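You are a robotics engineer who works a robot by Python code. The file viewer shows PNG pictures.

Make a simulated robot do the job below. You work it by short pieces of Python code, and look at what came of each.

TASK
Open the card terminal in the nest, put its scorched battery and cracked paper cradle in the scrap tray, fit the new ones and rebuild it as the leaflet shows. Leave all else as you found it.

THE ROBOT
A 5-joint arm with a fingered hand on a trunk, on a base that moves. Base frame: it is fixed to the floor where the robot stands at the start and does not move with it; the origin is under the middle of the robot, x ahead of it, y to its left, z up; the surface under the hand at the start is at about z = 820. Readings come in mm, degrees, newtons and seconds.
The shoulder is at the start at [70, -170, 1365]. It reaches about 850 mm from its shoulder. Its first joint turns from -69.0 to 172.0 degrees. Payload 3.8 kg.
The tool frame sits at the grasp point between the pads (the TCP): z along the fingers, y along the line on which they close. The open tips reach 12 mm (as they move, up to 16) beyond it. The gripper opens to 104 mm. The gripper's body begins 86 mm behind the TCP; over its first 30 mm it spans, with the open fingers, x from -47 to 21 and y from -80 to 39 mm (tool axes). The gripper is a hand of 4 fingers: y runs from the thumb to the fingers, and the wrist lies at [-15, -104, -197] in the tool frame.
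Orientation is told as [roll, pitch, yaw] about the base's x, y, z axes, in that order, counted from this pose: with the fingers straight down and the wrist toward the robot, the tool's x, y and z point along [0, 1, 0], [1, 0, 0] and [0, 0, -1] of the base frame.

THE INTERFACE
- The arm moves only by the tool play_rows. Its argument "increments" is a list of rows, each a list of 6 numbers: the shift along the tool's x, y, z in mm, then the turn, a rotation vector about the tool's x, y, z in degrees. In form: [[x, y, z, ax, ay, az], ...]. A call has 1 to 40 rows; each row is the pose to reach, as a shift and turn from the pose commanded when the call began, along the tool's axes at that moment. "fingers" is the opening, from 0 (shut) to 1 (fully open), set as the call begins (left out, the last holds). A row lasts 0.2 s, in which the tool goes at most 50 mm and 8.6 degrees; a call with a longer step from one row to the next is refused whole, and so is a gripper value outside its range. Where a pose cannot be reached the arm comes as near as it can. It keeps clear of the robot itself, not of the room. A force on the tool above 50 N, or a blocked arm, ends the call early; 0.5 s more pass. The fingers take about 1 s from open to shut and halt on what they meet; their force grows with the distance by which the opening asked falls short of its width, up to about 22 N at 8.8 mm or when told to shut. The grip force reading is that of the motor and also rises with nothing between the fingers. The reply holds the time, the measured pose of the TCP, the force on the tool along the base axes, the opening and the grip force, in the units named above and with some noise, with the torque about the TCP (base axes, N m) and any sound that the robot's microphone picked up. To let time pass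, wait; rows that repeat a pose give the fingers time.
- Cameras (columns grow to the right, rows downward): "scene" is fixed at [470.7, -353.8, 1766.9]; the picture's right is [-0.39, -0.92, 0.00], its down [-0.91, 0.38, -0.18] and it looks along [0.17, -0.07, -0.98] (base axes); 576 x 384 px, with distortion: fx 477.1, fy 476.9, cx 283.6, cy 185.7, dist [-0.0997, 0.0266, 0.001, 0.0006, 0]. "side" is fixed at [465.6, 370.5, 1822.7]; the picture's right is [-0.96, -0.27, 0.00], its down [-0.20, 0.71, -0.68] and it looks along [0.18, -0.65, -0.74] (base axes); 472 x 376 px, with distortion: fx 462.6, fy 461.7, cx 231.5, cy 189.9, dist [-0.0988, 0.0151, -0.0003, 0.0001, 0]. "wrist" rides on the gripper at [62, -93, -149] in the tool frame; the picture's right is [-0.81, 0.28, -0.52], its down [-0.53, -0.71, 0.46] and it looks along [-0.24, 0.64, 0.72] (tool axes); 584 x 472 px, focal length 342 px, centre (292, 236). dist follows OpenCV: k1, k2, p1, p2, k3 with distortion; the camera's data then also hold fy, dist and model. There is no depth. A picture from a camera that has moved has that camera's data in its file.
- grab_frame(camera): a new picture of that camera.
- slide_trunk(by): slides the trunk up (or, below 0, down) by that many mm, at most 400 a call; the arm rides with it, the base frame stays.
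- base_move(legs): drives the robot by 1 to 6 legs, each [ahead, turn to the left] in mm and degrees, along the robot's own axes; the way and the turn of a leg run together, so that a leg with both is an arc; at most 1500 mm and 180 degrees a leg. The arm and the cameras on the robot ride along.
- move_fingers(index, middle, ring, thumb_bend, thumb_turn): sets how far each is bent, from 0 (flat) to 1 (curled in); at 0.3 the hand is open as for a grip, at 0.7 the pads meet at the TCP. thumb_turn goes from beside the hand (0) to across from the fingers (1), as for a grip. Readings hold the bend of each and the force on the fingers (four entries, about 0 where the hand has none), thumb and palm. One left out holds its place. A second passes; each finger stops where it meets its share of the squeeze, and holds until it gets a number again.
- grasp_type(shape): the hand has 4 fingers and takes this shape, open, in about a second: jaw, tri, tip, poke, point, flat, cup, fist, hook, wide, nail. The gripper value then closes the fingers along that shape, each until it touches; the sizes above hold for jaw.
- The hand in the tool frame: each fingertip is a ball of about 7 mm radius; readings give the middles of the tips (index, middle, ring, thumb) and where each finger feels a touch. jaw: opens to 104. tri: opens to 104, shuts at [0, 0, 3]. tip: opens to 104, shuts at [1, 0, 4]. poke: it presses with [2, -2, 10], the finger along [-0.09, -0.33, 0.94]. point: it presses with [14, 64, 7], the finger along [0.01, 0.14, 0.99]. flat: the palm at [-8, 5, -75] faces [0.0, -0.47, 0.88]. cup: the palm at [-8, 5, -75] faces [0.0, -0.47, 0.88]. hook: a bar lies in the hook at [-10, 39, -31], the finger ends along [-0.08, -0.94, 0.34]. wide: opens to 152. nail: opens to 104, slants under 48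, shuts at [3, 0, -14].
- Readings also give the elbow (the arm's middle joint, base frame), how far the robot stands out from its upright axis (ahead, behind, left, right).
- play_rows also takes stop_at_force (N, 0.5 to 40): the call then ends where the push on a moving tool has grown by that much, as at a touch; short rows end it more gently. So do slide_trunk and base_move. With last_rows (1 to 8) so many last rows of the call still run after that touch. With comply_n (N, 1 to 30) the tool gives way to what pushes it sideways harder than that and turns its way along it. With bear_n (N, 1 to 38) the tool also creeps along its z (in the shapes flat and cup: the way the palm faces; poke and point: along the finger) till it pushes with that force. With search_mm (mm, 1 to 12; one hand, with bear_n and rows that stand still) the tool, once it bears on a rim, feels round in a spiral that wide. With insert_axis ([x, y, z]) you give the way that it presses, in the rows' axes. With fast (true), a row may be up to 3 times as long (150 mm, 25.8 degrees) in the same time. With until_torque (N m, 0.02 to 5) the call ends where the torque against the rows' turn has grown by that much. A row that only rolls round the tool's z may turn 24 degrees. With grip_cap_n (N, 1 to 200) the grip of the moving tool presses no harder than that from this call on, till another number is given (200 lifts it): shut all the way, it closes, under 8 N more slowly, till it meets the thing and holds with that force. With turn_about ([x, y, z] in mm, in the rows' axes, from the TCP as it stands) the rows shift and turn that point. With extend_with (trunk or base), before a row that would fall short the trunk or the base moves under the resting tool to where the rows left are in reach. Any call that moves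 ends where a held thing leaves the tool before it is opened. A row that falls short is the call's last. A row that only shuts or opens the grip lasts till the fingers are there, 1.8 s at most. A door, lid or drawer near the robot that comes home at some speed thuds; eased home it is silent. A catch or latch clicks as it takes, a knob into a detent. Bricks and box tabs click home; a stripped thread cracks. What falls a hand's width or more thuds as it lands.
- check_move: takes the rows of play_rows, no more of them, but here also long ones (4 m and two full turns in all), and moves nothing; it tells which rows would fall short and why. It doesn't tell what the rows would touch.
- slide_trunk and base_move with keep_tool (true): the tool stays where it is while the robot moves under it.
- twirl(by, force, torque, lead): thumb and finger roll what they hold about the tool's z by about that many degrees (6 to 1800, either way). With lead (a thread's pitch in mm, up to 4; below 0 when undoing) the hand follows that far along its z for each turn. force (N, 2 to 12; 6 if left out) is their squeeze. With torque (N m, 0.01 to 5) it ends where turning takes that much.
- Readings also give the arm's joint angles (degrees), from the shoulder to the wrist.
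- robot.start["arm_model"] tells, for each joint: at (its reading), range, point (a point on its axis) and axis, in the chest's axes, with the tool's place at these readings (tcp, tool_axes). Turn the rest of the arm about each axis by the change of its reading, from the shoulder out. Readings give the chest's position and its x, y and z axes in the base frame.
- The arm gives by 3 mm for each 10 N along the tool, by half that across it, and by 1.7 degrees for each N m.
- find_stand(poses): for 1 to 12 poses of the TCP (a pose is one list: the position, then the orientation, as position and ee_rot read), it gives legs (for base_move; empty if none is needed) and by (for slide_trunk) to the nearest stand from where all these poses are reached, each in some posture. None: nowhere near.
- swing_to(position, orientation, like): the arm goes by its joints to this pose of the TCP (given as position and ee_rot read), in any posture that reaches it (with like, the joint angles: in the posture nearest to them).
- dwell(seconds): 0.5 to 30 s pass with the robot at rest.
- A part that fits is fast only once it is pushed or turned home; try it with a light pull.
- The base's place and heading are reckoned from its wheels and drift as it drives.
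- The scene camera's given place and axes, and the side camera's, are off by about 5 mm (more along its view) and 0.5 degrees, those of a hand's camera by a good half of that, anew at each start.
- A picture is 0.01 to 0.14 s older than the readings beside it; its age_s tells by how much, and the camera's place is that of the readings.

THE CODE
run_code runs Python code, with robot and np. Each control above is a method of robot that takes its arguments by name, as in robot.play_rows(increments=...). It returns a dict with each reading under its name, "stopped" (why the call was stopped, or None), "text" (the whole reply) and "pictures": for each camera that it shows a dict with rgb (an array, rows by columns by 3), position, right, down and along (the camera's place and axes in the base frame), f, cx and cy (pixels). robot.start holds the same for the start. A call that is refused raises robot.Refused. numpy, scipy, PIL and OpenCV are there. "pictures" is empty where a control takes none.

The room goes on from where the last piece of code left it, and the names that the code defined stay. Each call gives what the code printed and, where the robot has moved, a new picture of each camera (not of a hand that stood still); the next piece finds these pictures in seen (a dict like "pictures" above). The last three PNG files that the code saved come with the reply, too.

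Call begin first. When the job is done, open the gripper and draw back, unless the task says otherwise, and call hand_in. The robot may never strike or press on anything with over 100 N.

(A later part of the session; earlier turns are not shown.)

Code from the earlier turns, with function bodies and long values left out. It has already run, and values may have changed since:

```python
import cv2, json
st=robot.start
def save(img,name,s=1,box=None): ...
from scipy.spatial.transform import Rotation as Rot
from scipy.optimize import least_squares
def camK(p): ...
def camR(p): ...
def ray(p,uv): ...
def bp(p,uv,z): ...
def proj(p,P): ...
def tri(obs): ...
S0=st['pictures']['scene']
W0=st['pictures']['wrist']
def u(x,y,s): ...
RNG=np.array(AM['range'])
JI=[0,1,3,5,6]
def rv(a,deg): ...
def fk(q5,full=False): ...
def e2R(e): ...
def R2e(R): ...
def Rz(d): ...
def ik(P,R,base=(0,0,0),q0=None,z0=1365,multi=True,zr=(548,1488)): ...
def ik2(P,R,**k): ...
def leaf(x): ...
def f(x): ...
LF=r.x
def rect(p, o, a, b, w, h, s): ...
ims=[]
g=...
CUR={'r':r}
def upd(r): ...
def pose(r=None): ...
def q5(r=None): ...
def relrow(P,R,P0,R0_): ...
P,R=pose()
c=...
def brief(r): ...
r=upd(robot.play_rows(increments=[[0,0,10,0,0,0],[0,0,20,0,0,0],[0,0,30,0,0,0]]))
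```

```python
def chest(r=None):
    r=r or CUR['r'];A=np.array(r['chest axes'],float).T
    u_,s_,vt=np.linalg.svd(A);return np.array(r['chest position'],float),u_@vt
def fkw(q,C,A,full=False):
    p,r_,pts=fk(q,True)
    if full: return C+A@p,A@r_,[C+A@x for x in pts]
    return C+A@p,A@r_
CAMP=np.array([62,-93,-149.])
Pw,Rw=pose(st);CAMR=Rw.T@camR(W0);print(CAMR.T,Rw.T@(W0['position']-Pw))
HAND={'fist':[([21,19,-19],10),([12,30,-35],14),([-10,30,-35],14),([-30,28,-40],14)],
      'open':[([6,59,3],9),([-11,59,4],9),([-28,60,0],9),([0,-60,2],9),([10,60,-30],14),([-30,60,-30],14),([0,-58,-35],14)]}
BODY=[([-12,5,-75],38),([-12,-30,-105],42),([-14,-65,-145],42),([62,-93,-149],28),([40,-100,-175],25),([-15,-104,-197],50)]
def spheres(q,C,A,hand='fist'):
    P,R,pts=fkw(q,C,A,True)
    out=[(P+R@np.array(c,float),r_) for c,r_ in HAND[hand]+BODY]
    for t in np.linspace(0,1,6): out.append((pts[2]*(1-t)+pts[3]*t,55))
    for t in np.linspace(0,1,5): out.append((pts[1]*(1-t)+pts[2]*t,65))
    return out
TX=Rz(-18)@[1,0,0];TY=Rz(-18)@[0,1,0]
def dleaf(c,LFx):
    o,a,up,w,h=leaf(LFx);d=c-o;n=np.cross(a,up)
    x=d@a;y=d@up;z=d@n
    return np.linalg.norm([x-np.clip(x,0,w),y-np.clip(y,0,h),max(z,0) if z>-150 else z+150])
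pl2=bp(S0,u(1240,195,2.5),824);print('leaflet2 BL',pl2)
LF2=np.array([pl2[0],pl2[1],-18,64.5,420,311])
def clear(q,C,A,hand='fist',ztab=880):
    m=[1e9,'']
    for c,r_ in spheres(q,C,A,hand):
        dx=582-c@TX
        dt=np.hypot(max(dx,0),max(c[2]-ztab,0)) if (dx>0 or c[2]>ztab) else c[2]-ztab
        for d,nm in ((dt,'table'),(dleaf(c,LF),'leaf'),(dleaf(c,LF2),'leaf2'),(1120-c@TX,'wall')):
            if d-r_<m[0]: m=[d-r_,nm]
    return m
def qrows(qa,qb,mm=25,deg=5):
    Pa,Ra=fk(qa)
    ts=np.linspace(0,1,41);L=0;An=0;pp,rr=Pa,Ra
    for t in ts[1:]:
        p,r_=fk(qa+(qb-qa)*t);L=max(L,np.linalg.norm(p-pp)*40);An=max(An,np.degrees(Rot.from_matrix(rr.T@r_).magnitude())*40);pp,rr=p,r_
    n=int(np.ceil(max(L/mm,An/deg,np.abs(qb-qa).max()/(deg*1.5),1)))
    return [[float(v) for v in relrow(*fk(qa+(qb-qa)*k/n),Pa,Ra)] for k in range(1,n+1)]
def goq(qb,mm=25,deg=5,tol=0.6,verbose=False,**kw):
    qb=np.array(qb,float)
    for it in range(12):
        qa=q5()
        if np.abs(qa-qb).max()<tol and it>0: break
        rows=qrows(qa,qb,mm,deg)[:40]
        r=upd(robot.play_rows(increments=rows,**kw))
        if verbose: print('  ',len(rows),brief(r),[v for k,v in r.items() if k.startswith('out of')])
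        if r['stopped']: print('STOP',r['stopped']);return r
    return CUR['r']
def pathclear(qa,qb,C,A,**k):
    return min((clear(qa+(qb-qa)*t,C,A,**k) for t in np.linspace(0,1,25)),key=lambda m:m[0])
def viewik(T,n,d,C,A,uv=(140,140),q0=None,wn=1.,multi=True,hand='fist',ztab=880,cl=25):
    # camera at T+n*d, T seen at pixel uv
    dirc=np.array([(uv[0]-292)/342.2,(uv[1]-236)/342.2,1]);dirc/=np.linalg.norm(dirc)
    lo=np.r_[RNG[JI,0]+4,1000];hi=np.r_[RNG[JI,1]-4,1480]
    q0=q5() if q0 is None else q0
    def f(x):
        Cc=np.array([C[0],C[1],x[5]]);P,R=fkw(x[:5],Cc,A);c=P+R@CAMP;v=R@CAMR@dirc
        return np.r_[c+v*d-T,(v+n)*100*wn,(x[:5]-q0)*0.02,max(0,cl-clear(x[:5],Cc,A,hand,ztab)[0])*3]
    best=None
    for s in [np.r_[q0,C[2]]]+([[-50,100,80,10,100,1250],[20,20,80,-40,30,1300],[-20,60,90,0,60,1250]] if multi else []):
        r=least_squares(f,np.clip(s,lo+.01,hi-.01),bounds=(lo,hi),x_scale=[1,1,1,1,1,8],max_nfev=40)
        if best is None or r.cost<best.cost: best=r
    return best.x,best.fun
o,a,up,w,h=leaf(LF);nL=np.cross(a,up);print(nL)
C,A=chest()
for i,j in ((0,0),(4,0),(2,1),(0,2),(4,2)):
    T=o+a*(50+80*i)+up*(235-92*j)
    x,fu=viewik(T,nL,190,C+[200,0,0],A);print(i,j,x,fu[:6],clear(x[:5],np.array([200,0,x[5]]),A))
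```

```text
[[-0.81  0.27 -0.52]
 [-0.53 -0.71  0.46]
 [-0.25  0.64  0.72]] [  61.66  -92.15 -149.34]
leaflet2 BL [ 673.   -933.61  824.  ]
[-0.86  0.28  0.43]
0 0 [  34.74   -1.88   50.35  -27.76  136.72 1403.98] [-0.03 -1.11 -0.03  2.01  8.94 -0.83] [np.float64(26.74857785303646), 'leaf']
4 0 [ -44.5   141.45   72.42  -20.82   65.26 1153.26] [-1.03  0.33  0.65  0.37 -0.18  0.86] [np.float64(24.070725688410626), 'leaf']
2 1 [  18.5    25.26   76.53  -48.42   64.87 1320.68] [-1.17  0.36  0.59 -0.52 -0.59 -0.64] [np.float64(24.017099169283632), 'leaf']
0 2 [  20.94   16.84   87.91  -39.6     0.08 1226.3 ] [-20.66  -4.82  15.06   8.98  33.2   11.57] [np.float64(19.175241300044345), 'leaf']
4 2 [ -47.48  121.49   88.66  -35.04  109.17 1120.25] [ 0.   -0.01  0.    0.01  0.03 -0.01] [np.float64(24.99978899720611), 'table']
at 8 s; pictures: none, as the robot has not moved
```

```python
r=upd(robot.base_move(legs=[[190,0]]));print(r['text'])
VIEWS=[]
def snap(tag='',cam='wrist',keep=True):
    g=robot.grab_frame(camera=cam);p=dict(g['pictures'][cam]);p['tag']=tag;p['r']={k:v for k,v in CUR['r'].items() if k not in('pictures','text')};p['stand']=STAND[0]
    if keep and cam=='wrist': VIEWS.append(p)
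    return p
STAND=[1]
def trunk_to(z,**kw):
    d=z-CUR['r']['chest position'][2]
    while abs(d)>0.3:
        s=float(np.clip(d,-400,400));r=upd(robot.slide_trunk(by=s,**kw));d-=s
        if r['stopped']: print('STOP',r['stopped']);break
    return CUR['r']
def go(x,hand='fist',ztab=880,mincl=12,**kw):
    # choose a trunk height at which the joint path is clear, then move
    C,A=chest();qa=q5();zs=sorted(set([max(C[2],x[5]),C[2],x[5]]+[min(1485,max(C[2],x[5])+k) for k in (40,80,150,250)]),key=lambda z:abs(z-C[2])+abs(z-x[5]))
    c0=min(mincl,clear(qa,C,A,hand,ztab)[0]-1,clear(x[:5],np.array([C[0],C[1],x[5]]),A,hand,ztab)[0]-1)
    for z in zs:
        Cz=np.array([C[0],C[1],z])
        m=pathclear(qa,x[:5],Cz,A,hand=hand,ztab=ztab)[0]
        m=min([m]+[clear(qa,np.array([C[0],C[1],zz]),A,hand,ztab)[0] for zz in np.linspace(C[2],z,6)]+[clear(x[:5],np.array([C[0],C[1],zz]),A,hand,ztab)[0] for zz in np.linspace(z,x[5],6)])
        if m>=c0:
            trunk_to(z);r=goq(x[:5],**kw)
            if r['stopped']: return r
            if np.abs(q5()-x[:5]).max()>2: print('joint target missed',q5(),x[:5]);return r
            return trunk_to(x[5])
    raise Exception('no clear path')
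C,A=chest()
T=o+a*250+up*140
x,fu=viewik(T,nL,330,C,A,uv=(170,170),multi=False,wn=.5);print(x,fu[:6],clear(x[:5],np.array([C[0],C[1],x[5]]),A))
r=go(x,verbose=True);print(brief(r));p=snap('leaf')
save(rect(p,o+up*h,a,-up,w,h,3),'a.png')
```

```text
time: 10.3
position: [600.9, -642.9, 1009.4]
ee_rot: [0.1, 0.2, 0.1]
contact_force: [-0.3, 0.7, -1.1]
moment: [0.02, 0.03, -0.02]
width: 0.0
finger_force: 0.0
shape: fist
bend: [1.0, 1.0, 1.0, 0.85, 0.84]
finger forces: [0.0, 0.1, 0.1, 0.1, 0.0, 0.1]
fingertips: [[6.0, -5.7, -57.4], [-10.6, -6.8, -56.6], [-24.6, -9.8, -62.2], [20.9, 18.3, -19.0]]
joint angles: [-53.0, 100.7, 0.0, 62.3, 0.0, 27.8, 100.8]
elbow: [326.3, -504.3, 1377.5]
trunk travel left (down, up): [-817.0, 123.0]
robot x, y, heading: [189.9, 0.1, 0.3]
stands out: [453.0, 272.0, 309.0, 708.0]
chest position: [191.9, -0.7, 1364.4]
chest axes: [[1.0, 0.0017, -0.0014], [-0.0017, 1.0, 0.0005], [0.0014, -0.0005, 1.0]]
[ -50.13  129.78  114.2   -56.64  123.76 1284.43] [ 0.   -0.01  0.    0.04  0.16 -0.03] [np.float64(153.07206045737007), 'table']
   13 P [739.3, -444.7, 1028.4] e [-22.9, -24.0, -7.0] F [-0.8, 0.3, -0.1] q [-49.9, 129.5, 114.4, -56.7, 123.5] chest 1283.7 w 0.0 ff 0.1 stop None []
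P [738.9, -445.1, 1028.4] e [-22.8, -24.0, -7.0] F [1.2, 0.2, 0.0] q [-49.8, 129.4, 114.4, -56.5, 123.4] chest 1283.7 w 0.0 ff 0.0 stop None
at 15 s; pictures: scene, wrist, side, a.png
```

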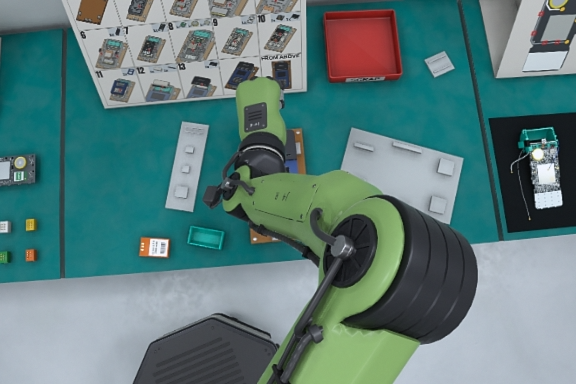

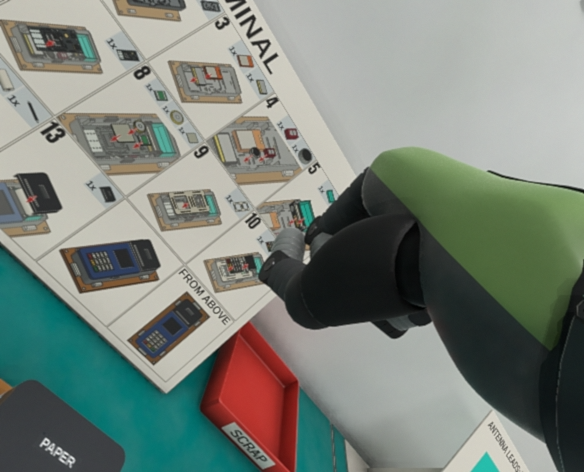

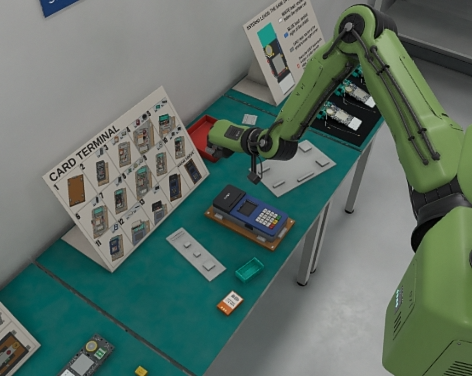

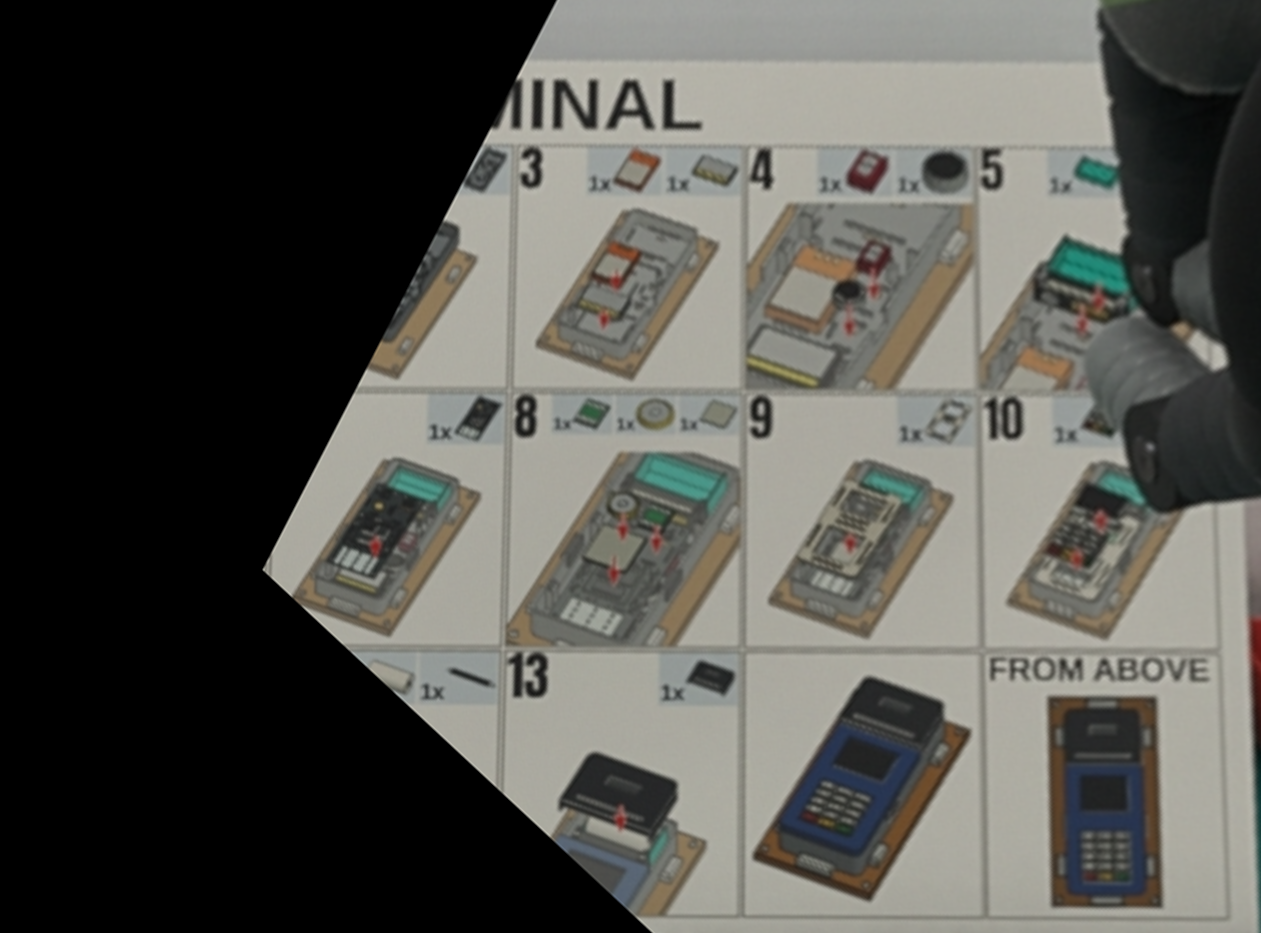

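```python
C,A=chest()
out=[]
for (tx,ty) in ((180,200),(110,170),(120,70)):
    T=o+a*tx+up*ty
    x,fu=viewik(T,nL,320,C,A,uv=(150,150),multi=False,wn=.3);print(x,fu[:6],clear(x[:5],np.array([C[0],C[1],x[5]]),A))
    r=go(x);print(brief(r));p=snap('leaf')
    out.append(rect(p,o+up*h,a,-up,w,h,3))
for n_,im in zip('abc',out): save(im,n_+'.png')
```

```text
[ -62.    142.33  107.18  -53.36  168.   1332.16] [-0.07 -0.09 -0.    1.07  2.55  0.8 ] [np.float64(142.3688956657271), 'leaf']
P [772.6, -397.6, 1027.4] e [6.9, -23.4, -30.7] F [0.0, -0.4, 0.5] q [-62.4, 142.6, 107.0, -53.8, 168.3] chest 1332.9 w 0.0 ff 0.0 stop None
[ -48.95  143.    114.37  -47.64  168.   1214.13] [-0.29 -0.4   0.    1.99  6.16  1.68] [np.float64(124.37360369191947), 'table']
P [785.5, -344.5, 986.1] e [13.9, -22.4, -28.5] F [-1.4, 0.0, 0.5] q [-48.9, 142.9, 114.3, -47.5, 167.9] chest 1216.4 w 0.0 ff 0.1 stop None
[ -54.19  143.    122.07  -60.24  168.   1169.48] [-0.18 -0.28 -0.    1.63  4.82  1.17] [np.float64(40.0521562058309), 'table']
P [739.2, -334.5, 902.1] e [11.2, -22.5, -29.2] F [0.3, 0.7, -0.7] q [-54.1, 142.9, 122.3, -60.5, 167.8] chest 1170.4 w 0.0 ff 0.0 stop None
at 24 s; pictures: scene, wrist, side, a.png, b.png, c.png
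```

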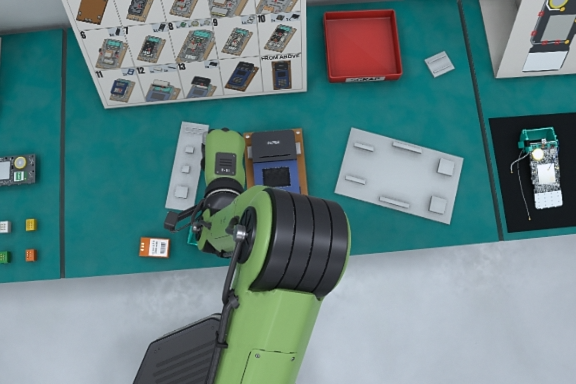

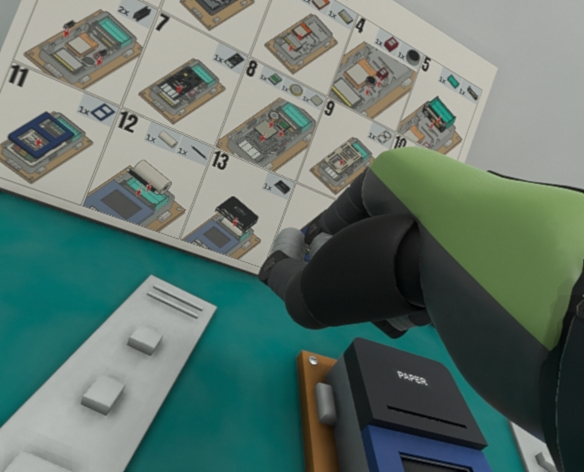

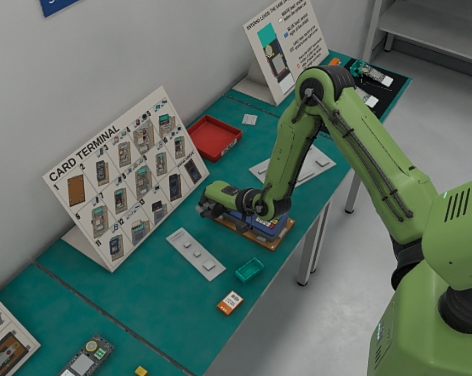

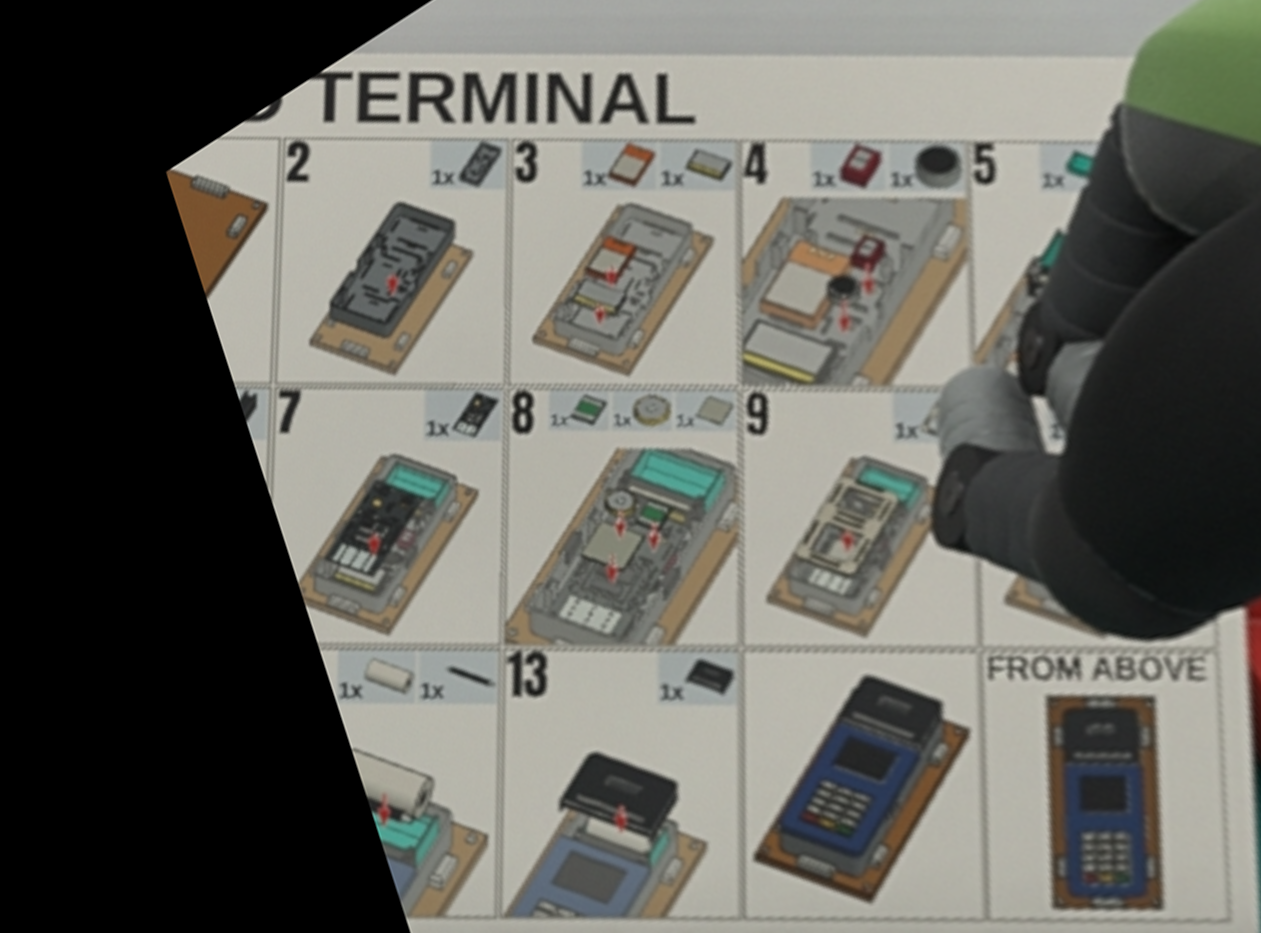

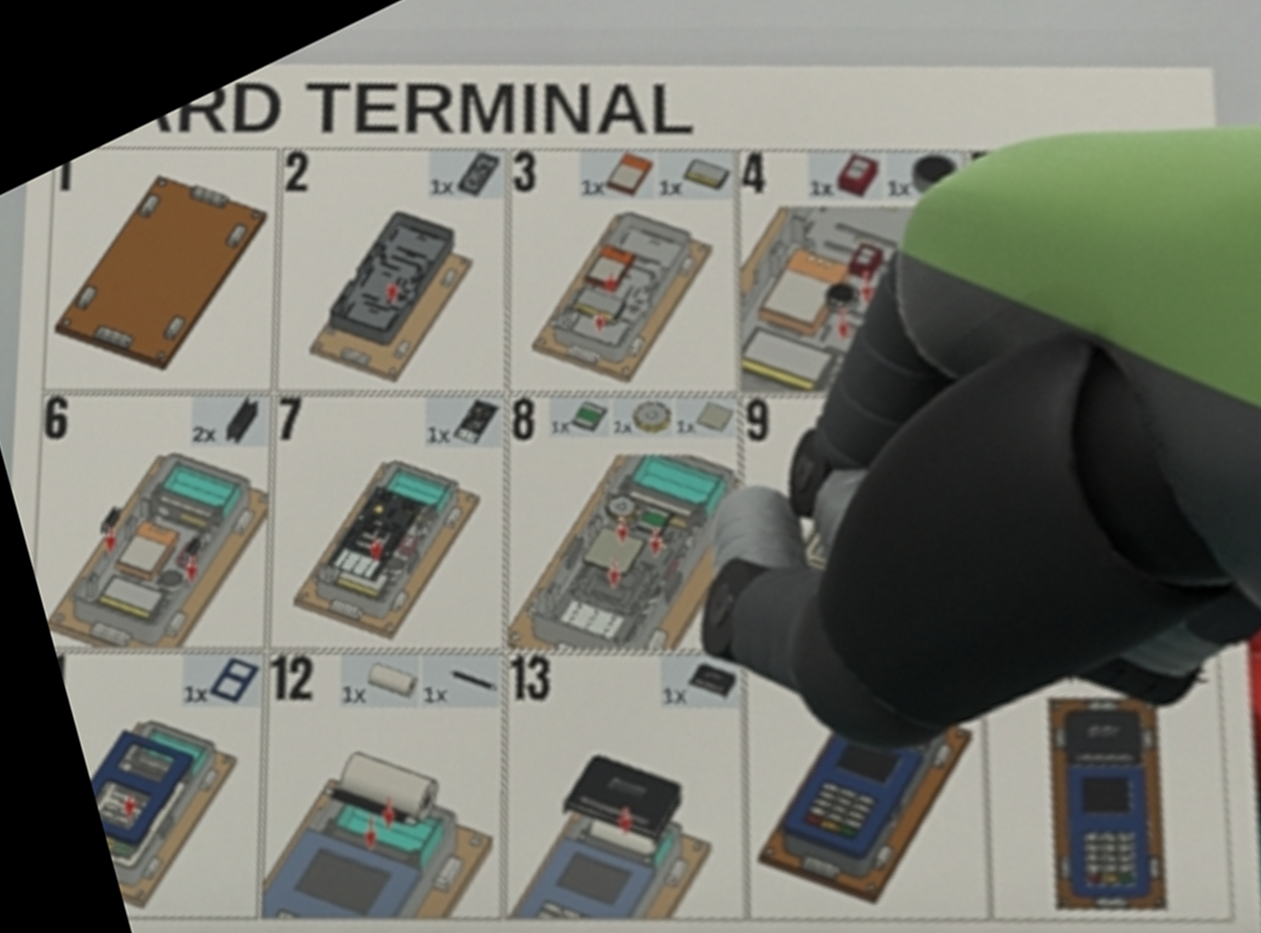

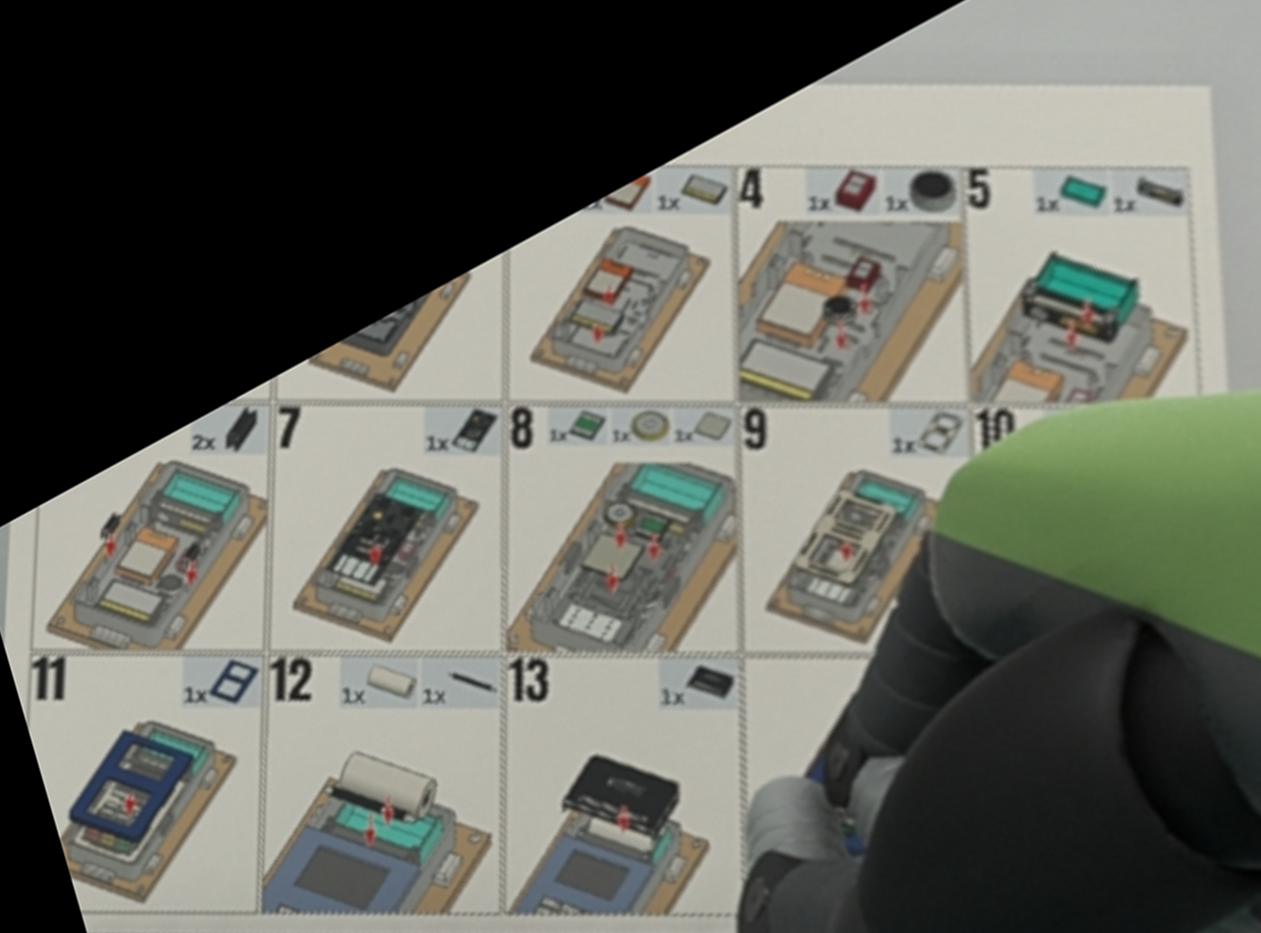

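```python
fist_mask=np.full((472,584),255,np.uint8)
cv2.fillPoly(fist_mask,[np.array([(250,270),(272,222),(320,195),(365,150),(410,140),(584,178),(584,472),(500,472),(420,345),(300,338)])],0)
sift=cv2.SIFT_create(contrastThreshold=0.02)
def leaf_feats(p,LFx,s=2.):
    o,a,up,w,h=leaf(LFx);O=o+up*h
    im=cv2.cvtColor(rect(p,O,a,-up,w,h,s),cv2.COLOR_RGB2GRAY)
    pm=dict(p);pm['rgb']=fist_mask;m=cv2.erode((rect(pm,O,a,-up,w,h,s)>200).astype(np.uint8),np.ones((9,9)))
    k,d=sift.detectAndCompute(im,m)
    xy=np.array([x.pt for x in k]);P=O+((xy[:,:1]+.5)/s)*a-((xy[:,1:]+.5)/s)*up
    return proj(p,P),d,xy/s
def match_leaf(V,LFx,maxd=20):
    F=[leaf_feats(p,LFx) for p in V];M=[]
    bf=cv2.BFMatcher()
    for i in range(len(V)):
        for j in range(i+1,len(V)):
            mm=[m for m,n in bf.knnMatch(F[i][1],F[j][1],k=2) if m.distance<.7*n.distance and np.linalg.norm(F[i][2][m.queryIdx]-F[j][2][m.trainIdx])<maxd]
            if len(mm)<12: continue
            A_=np.array([F[i][0][m.queryIdx] for m in mm]);B_=np.array([F[j][0][m.trainIdx] for m in mm])
            H,inl=cv2.findHomography(A_,B_,cv2.RANSAC,0.8)
            inl=inl.ravel()>0
            if inl.sum()>=12: M.append((i,j,A_[inl],B_[inl]))
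    return M
M=match_leaf(VIEWS,LF);print([(i,j,len(A_)) for i,j,A_,B_ in M])
def hit(p,uv,o,n):
    v=ray(p,uv);t=((o-p['position'])@n)/(v@n);return p['position']+v*t[:,None]
def f(x):
    L=LF.copy();L[0]+=x[0];L[2]+=x[1];L[3]+=x[2];o,a,up,w,h=leaf(L);n=np.cross(a,up)
    return np.concatenate([(proj(VIEWS[j],hit(VIEWS[i],A_,o,n))-B_).ravel() for i,j,A_,B_ in M])
r_=least_squares(f,[0,0,0]);print(r_.x,np.std(r_.fun))
LF[0]+=r_.x[0];LF[2]+=r_.x[1];LF[3]+=r_.x[2];print(LF)
for p in VIEWS:
    P,R=pose(p['r']);print(R.T@(p['position']-P),Rot.from_matrix(CAMR.T@R.T@camR(p)).as_rotvec(degrees=True), 'fk err',fkw(q5(p['r']),*chest(p['r']))[0]-P,Rot.from_matrix(fkw(q5(p['r']),*chest(p['r']))[1]@R.T).as_rotvec(degrees=True))
o,a,up,w,h=leaf(LF);nL=np.cross(a,up)
save(rect(VIEWS[2],o+up*h,a,-up,w,h,2),'a.png')
```

```text
[(0, 1, 813), (0, 2, 500), (0, 3, 604), (1, 2, 761), (1, 3, 614), (2, 3, 673)]
[-7.88  0.5  -5.15] 0.7545441407215525
[ 920.21 -149.74  -17.6    59.35  420.48  311.16]
[  61.11  -94.6  -148.79] [ 0.08 -0.17 -0.14] fk err [-1.46  0.44 -0.79] [0.01 0.1  0.08]
[  61.47  -91.82 -148.05] [-0.07  0.   -0.16] fk err [-0.46 -0.23 -0.57] [-0.1  0.1 -0.1]
[  58.96  -92.23 -149.03] [ 0.12 -0.26 -0.06] fk err [-0.74 -0.05  1.77] [ 0.08 -0.11  0.05]
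[  61.12  -92.37 -148.16] [ 0.03 -0.07 -0.11] fk err [-0.75  1.69  1.24] [-0.14  0.   -0.05]
at 24 s; pictures: a.png
```

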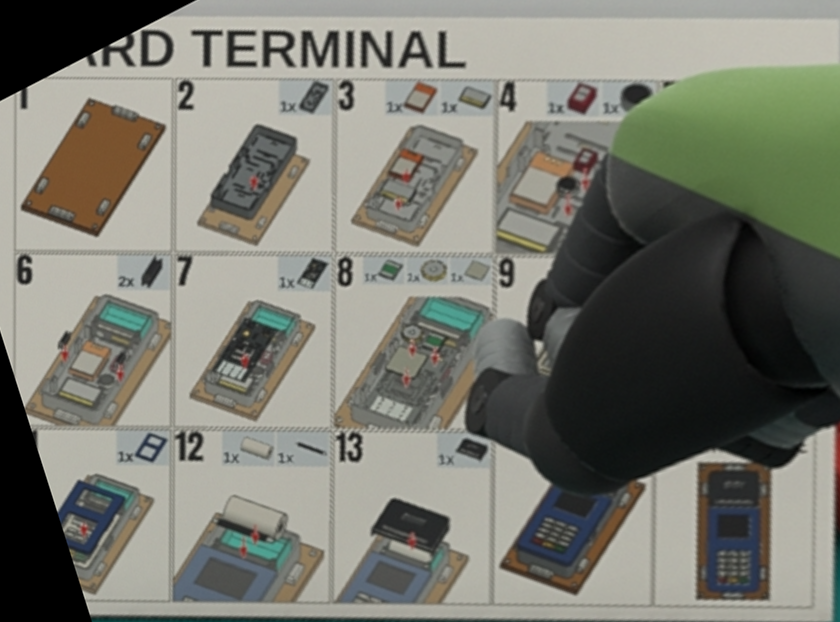

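```python
trunk_to(1260)
L=[];ims=[]
for k in range(14):
    r=upd(robot.dwell(seconds=0.5 if k<8 else 3));g=robot.grab_frame(camera='wrist')['pictures']['wrist'];ims.append(g['rgb'])
    print(r['time'],r['position'],r['ee_rot'],q5(),r['chest position'],r['chest axes'][2],'cam',g['position'],np.round(g['along'],4).tolist(),r['contact_force'])
g0=cv2.cvtColor(ims[0],cv2.COLOR_RGB2GRAY).astype(np.float32)[:140,:400]
for im in ims[1:]:
    print(np.round(cv2.phaseCorrelate(g0,cv2.cvtColor(im,cv2.COLOR_RGB2GRAY).astype(np.float32)[:140,:400],cv2.createHanningWindow((400,140),cv2.CV_32F))[0],2),end=' ')
```

```text
25.9 [738.2, -334.5, 991.8] [11.3, -22.5, -29.2] [-53.8 142.6 122.3 -60.2 167.5] [190.2, -0.7, 1258.0] [0.0001, -0.0003, 1.0] cam [ 626.9 -237.5 1102.1] [0.725, -0.5177, -0.4543] [0.8, 0.1, -0.1]
26.4 [738.1, -334.5, 991.9] [11.3, -22.5, -29.2] [-53.8 142.6 122.3 -60.2 167.5] [190.1, -0.7, 1258.0] [0.0001, -0.0002, 1.0] cam [ 626.9 -237.5 1102.1] [0.7249, -0.5178, -0.4542] [0.4, 0.0, 0.3]
26.9 [738.1, -334.5, 991.9] [11.3, -22.5, -29.2] [-53.8 142.6 122.3 -60.2 167.4] [190.1, -0.7, 1258.0] [0.0, -0.0002, 1.0] cam [ 626.9 -237.5 1102.2] [0.7249, -0.5178, -0.4543] [-0.8, -0.5, 0.7]
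27.4 [738.1, -334.5, 991.9] [11.3, -22.5, -29.2] [-53.8 142.6 122.3 -60.2 167.4] [190.1, -0.7, 1258.0] [0.0, -0.0002, 1.0] cam [ 626.9 -237.5 1102.2] [0.7249, -0.5178, -0.4543] [-0.1, -0.8, -0.2]
27.9 [738.1, -334.5, 991.9] [11.3, -22.5, -29.2] [-53.8 142.6 122.3 -60.2 167.4] [190.1, -0.7, 1258.0] [0.0, -0.0002, 1.0] cam [ 626.9 -237.5 1102.2] [0.725, -0.5178, -0.4542] [0.6, 0.8, -0.2]
28.4 [738.1, -334.5, 991.9] [11.3, -22.5, -29.2] [-53.8 142.6 122.3 -60.2 167.4] [190.1, -0.7, 1258.0] [0.0, -0.0002, 1.0] cam [ 626.9 -237.5 1102.2] [0.725, -0.5178, -0.4542] [-0.8, 0.6, 0.2]
29.0 [738.1, -334.5, 991.9] [11.3, -22.5, -29.2] [-53.8 142.6 122.3 -60.2 167.4] [190.1, -0.7, 1258.0] [0.0, -0.0002, 1.0] cam [ 626.9 -237.5 1102.2] [0.725, -0.5178, -0.4542] [0.0, 0.1, 0.5]
29.5 [738.1, -334.5, 991.9] [11.3, -22.5, -29.2] [-53.8 142.5 122.3 -60.2 167.4] [190.1, -0.7, 1258.0] [0.0, -0.0002, 1.0] cam [ 626.9 -237.5 1102.2] [0.725, -0.5178, -0.4542] [-0.3, -0.5, 0.4]
32.5 [738.1, -334.5, 991.9] [11.3, -22.5, -29.2] [-53.7 142.5 122.3 -60.2 167.4] [190.1, -0.7, 1258.0] [0.0, -0.0002, 1.0] cam [ 626.9 -237.5 1102.2] [0.725, -0.5178, -0.4542] [0.3, 0.1, 0.1]
35.5 [738.1, -334.5, 991.9] [11.3, -22.5, -29.2] [-53.7 142.5 122.3 -60.2 167.4] [190.1, -0.7, 1258.0] [0.0, -0.0002, 1.0] cam [ 626.9 -237.5 1102.2] [0.725, -0.5178, -0.4542] [-0.3, -0.2, 0.6]
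38.5 [738.1, -334.5, 991.9] [11.3, -22.5, -29.2] [-53.7 142.5 122.3 -60.2 167.4] [190.1, -0.7, 1258.0] [0.0, -0.0002, 1.0] cam [ 626.9 -237.5 1102.2] [0.725, -0.5178, -0.4542] [-0.4, -0.2, 0.9]
41.5 [738.1, -334.5, 991.9] [11.3, -22.5, -29.2] [-53.7 142.5 122.3 -60.2 167.4] [190.1, -0.7, 1258.0] [0.0, -0.0002, 1.0] cam [ 626.9 -237.5 1102.2] [0.725, -0.5178, -0.4542] [0.3, 0.7, 0.8]
44.5 [738.1, -334.5, 991.9] [11.3, -22.5, -29.2] [-53.7 142.5 122.3 -60.2 167.4] [190.1, -0.7, 1258.0] [0.0, -0.0002, 1.0] cam [ 626.9 -237.5 1102.2] [0.725, -0.5178, -0.4542] [-0.1, 0.4, -0.1]
47.5 [738.1, -334.5, 991.9] [11.3, -22.5, -29.2] [-53.7 142.5 122.3 -60.2 167.4] [190.1, -0.7, 1258.0] [0.0, -0.0002, 1.0] cam [ 626.9 -237.5 1102.2] [0.725, -0.5178, -0.4542] [-0.1, -0.9, 0.5]
[-0.16  0.14] [-0.16  0.13] [-0.16  0.13] [-0.17  0.16] [-0.2   0.17] [-0.18  0.17] [-0.2   0.18] [-0.2   0.19] [-0.19  0.16] [-0.2  0.2] [-0.19  0.17] [-0.2   0.18] [-0.18  0.18]
at 47 s; pictures: scene, wrist, side
```

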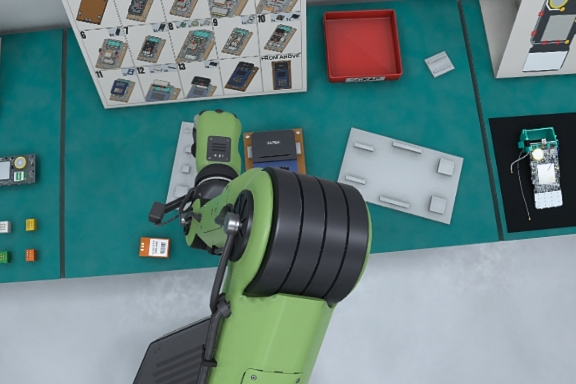

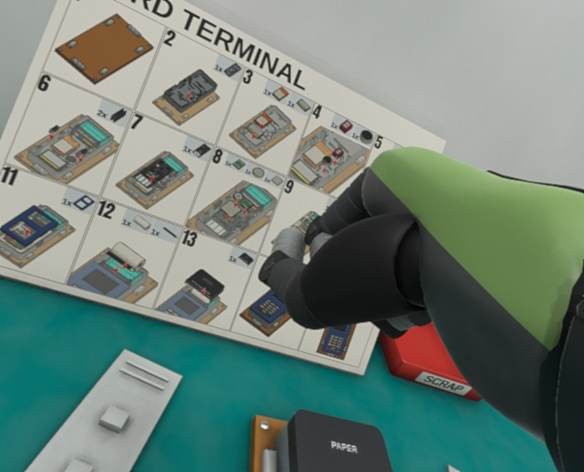

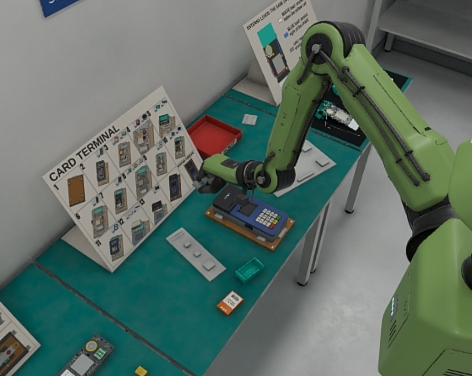

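```python
VIEWS.clear()
def snap(tag='',cam='wrist',keep=True,wait=1.2,n=1):
    if wait: upd(robot.dwell(seconds=wait))
    gs=[robot.grab_frame(camera=cam)['pictures'][cam] for _ in range(n)]
    p=dict(gs[-1]);p['rgb']=np.round(np.mean([g['rgb'] for g in gs],0)).astype(np.uint8)
    p['tag']=tag;p['r']={k:v for k,v in CUR['r'].items() if k not in('pictures','text')};p['stand']=STAND[0]
    if keep and cam=='wrist': VIEWS.append(p)
    return p
def panel(k): # centre in leaflet coords
    i=(k-1)%5;j=(k-1)//5
    return 48+80*i,311-(83+87*j)
def pview(p,k,s=7):
    tx,ty=panel(k)
    return rect(p,o+a*(tx-46)+up*(ty+48),a,-up,92,96,s)
C,A=chest();PV={}
for k in (3,5,8,9,10):
    tx,ty=panel(k);T=o+a*tx+up*ty
    x,fu=viewik(T,nL,195,C,A,uv=(135,135),multi=False,wn=.25,cl=28);print(k,x,fu[:6],clear(x[:5],np.array([C[0],C[1],x[5]]),A))
    r=go(x,mincl=20);PV[k]=snap('leaf',n=3)
save(np.hstack([pview(PV[3],3),pview(PV[5],5)]),'a.png')
save(np.hstack([pview(PV[8],8),pview(PV[9],9)]),'b.png')
save(np.hstack([pview(PV[10],10),pview(PV[3],4)]),'c.png')
```

```text
3 [ -44.03  143.     83.41  -32.48  141.03 1080.47] [-9.72 -1.68  3.    4.    3.32  8.91] [np.float64(27.34579807183968), 'leaf']
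5 [ -62.    141.47   57.29  -14.22   97.41 1239.52] [-0.01  0.    0.    0.14  0.15  0.16] [np.float64(29.155207936317723), 'leaf']
8 [ -46.56  143.     91.89  -40.89  125.13 1092.89] [-2.66 -0.32  1.06  3.38  3.35  6.06] [np.float64(27.77582080042773), 'leaf']
9 [ -57.81  143.     79.34  -32.57  102.87 1200.75] [-0.14 -0.07  0.03  0.98  1.63  0.92] [np.float64(28.009367089584764), 'leaf']
10 [ -59.43  136.24   71.61  -25.53  100.47 1212.65] [-0.    0.    0.    0.   -0.02  0.01] [np.float64(29.042922136963618), 'leaf']
at 77 s; pictures: scene, wrist, side, a.png, b.png, c.png
```

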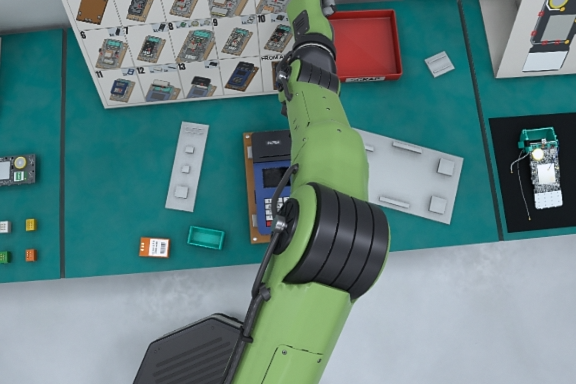

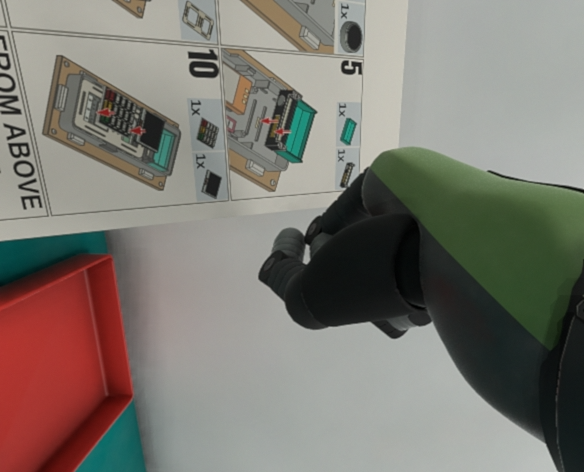

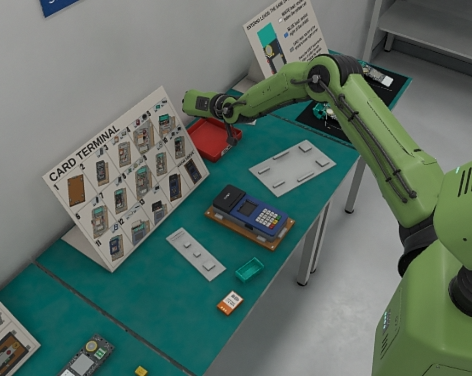

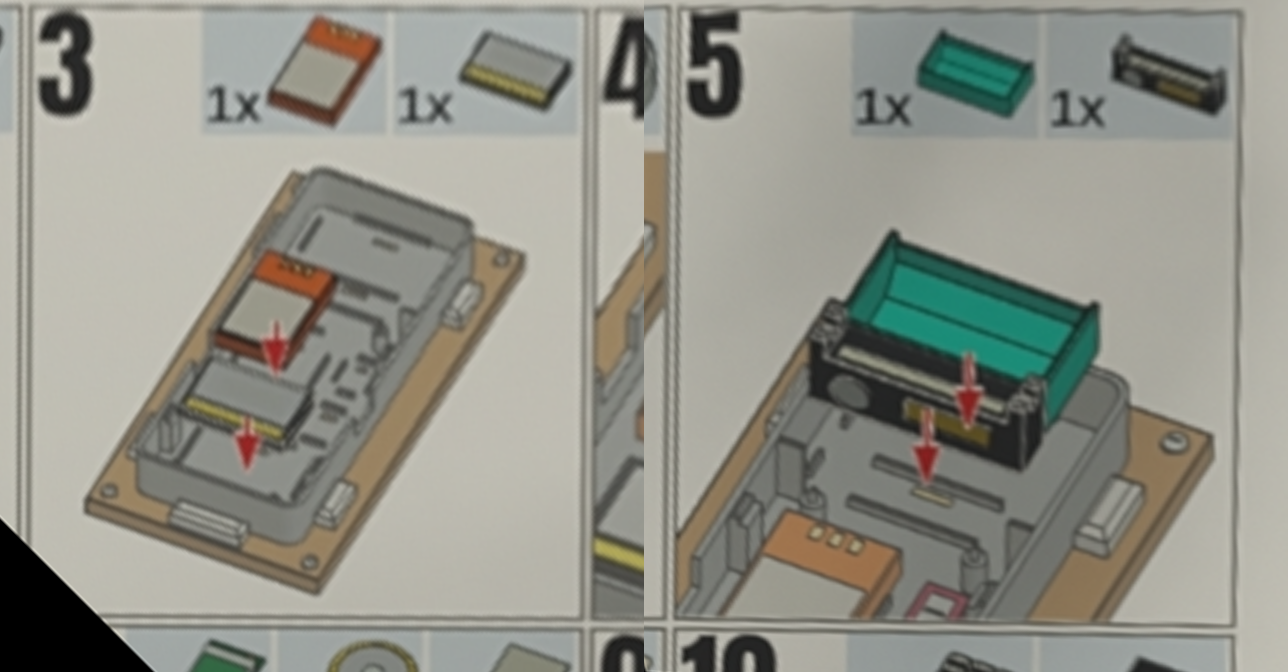

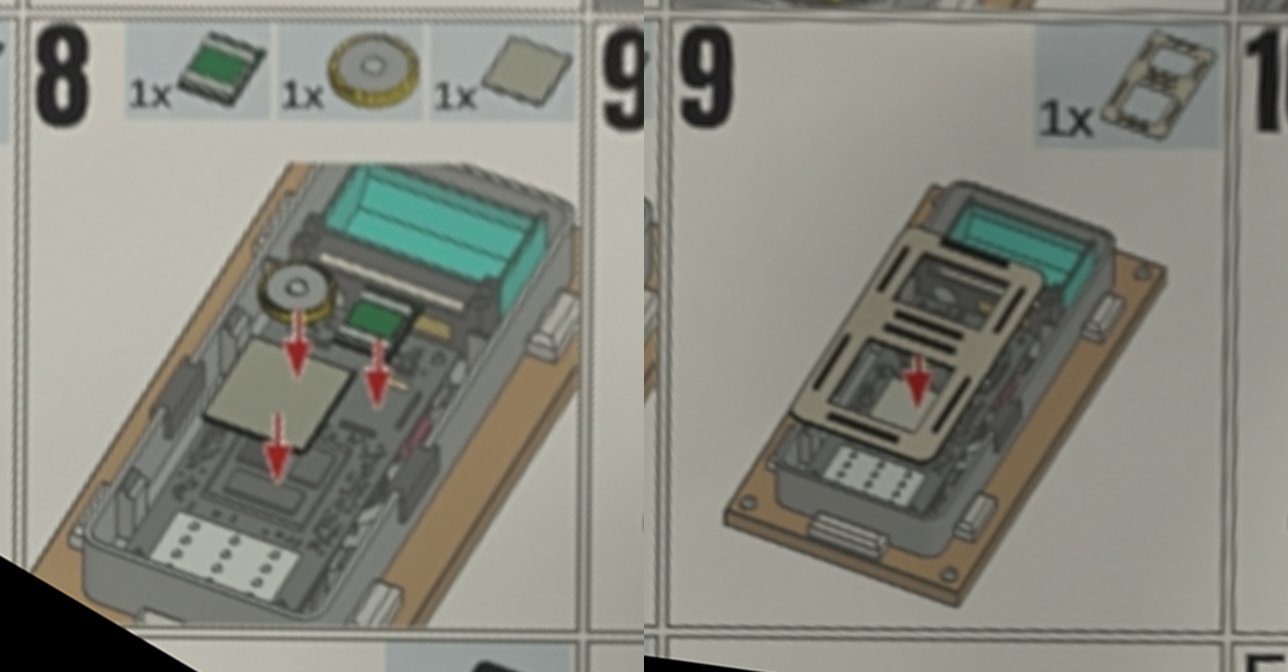

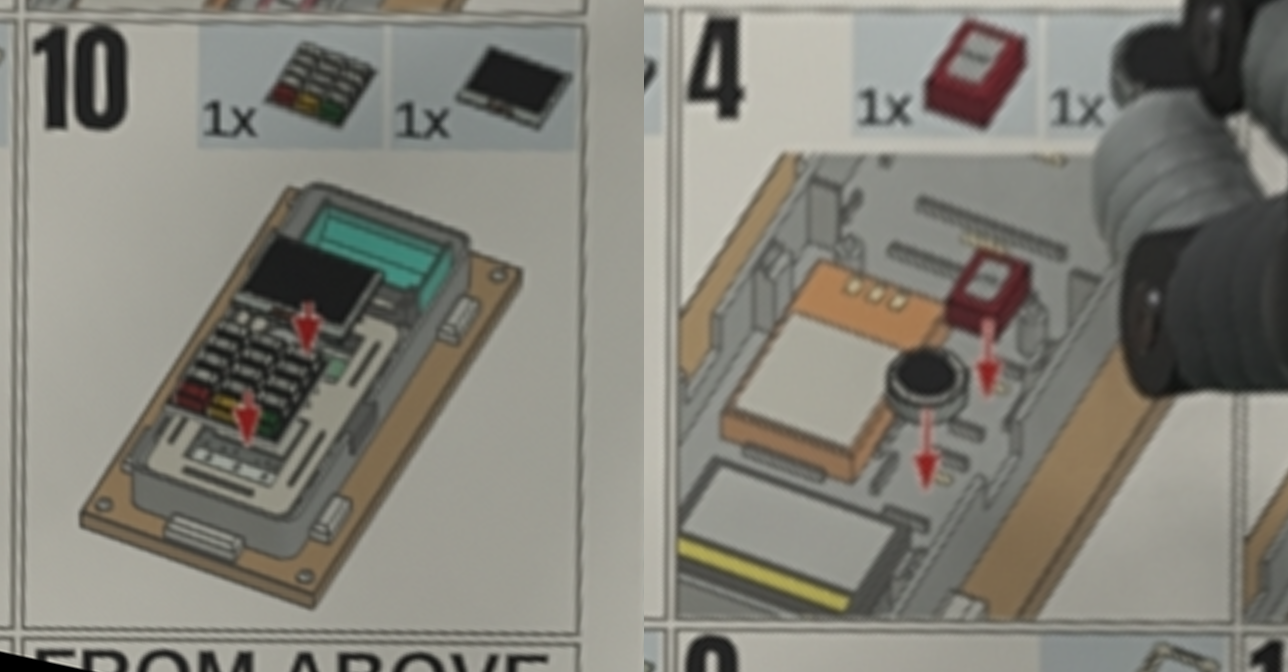

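```python
C,A=chest()
for k,d in ((13,215),(7,200),(12,225),(11,240),(6,215)):
    tx,ty=panel(k);T=o+a*tx+up*ty
    x,fu=viewik(T,nL,d,C,A,uv=(110,150) if k in(6,11,12) else (135,135),multi=False,wn=.12,cl=28,ztab=870);print(k,x,fu[:6],clear(x[:5],np.array([C[0],C[1],x[5]]),A,ztab=870))
    r=go(x,mincl=20,ztab=870);PV[k]=snap('leaf',n=3)
save(np.hstack([pview(PV[6],6),pview(PV[7],7)]),'a.png')
save(np.hstack([pview(PV[11],11),pview(PV[12],12)]),'b.png')
save(np.hstack([pview(PV[13],13),pview(PV[7],2)]),'c.png')
```

```text
13 [ -59.2   139.86   86.19  -18.94  142.96 1172.94] [-2.11 -0.24  2.75 -0.24  3.12 -1.08] [np.float64(27.246756400729666), 'leaf']
7 [ -37.2   143.     97.14  -28.22  156.96 1000.01] [-26.03  -6.73   8.14   1.86   3.29   3.45] [np.float64(26.260647227658602), 'leaf']
12 [ -43.36  142.92  103.06  -36.12  144.7  1045.32] [-0.15 -0.17  0.08  1.09  3.62  1.2 ] [np.float64(27.993126165044146), 'table']
11 [ -35.06  143.    103.76  -19.67  155.76 1000.  ] [-25.32 -20.99  15.42   0.68   5.61   0.91] [np.float64(26.647217577199285), 'table']
6 [ -34.59  143.     98.31  -16.42  168.   1000.  ] [-55.52 -40.56   4.23   1.22   5.1    1.89] [np.float64(38.81746618442419), 'leaf']
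at 99 s; pictures: scene, wrist, side, a.png, b.png, c.png
```

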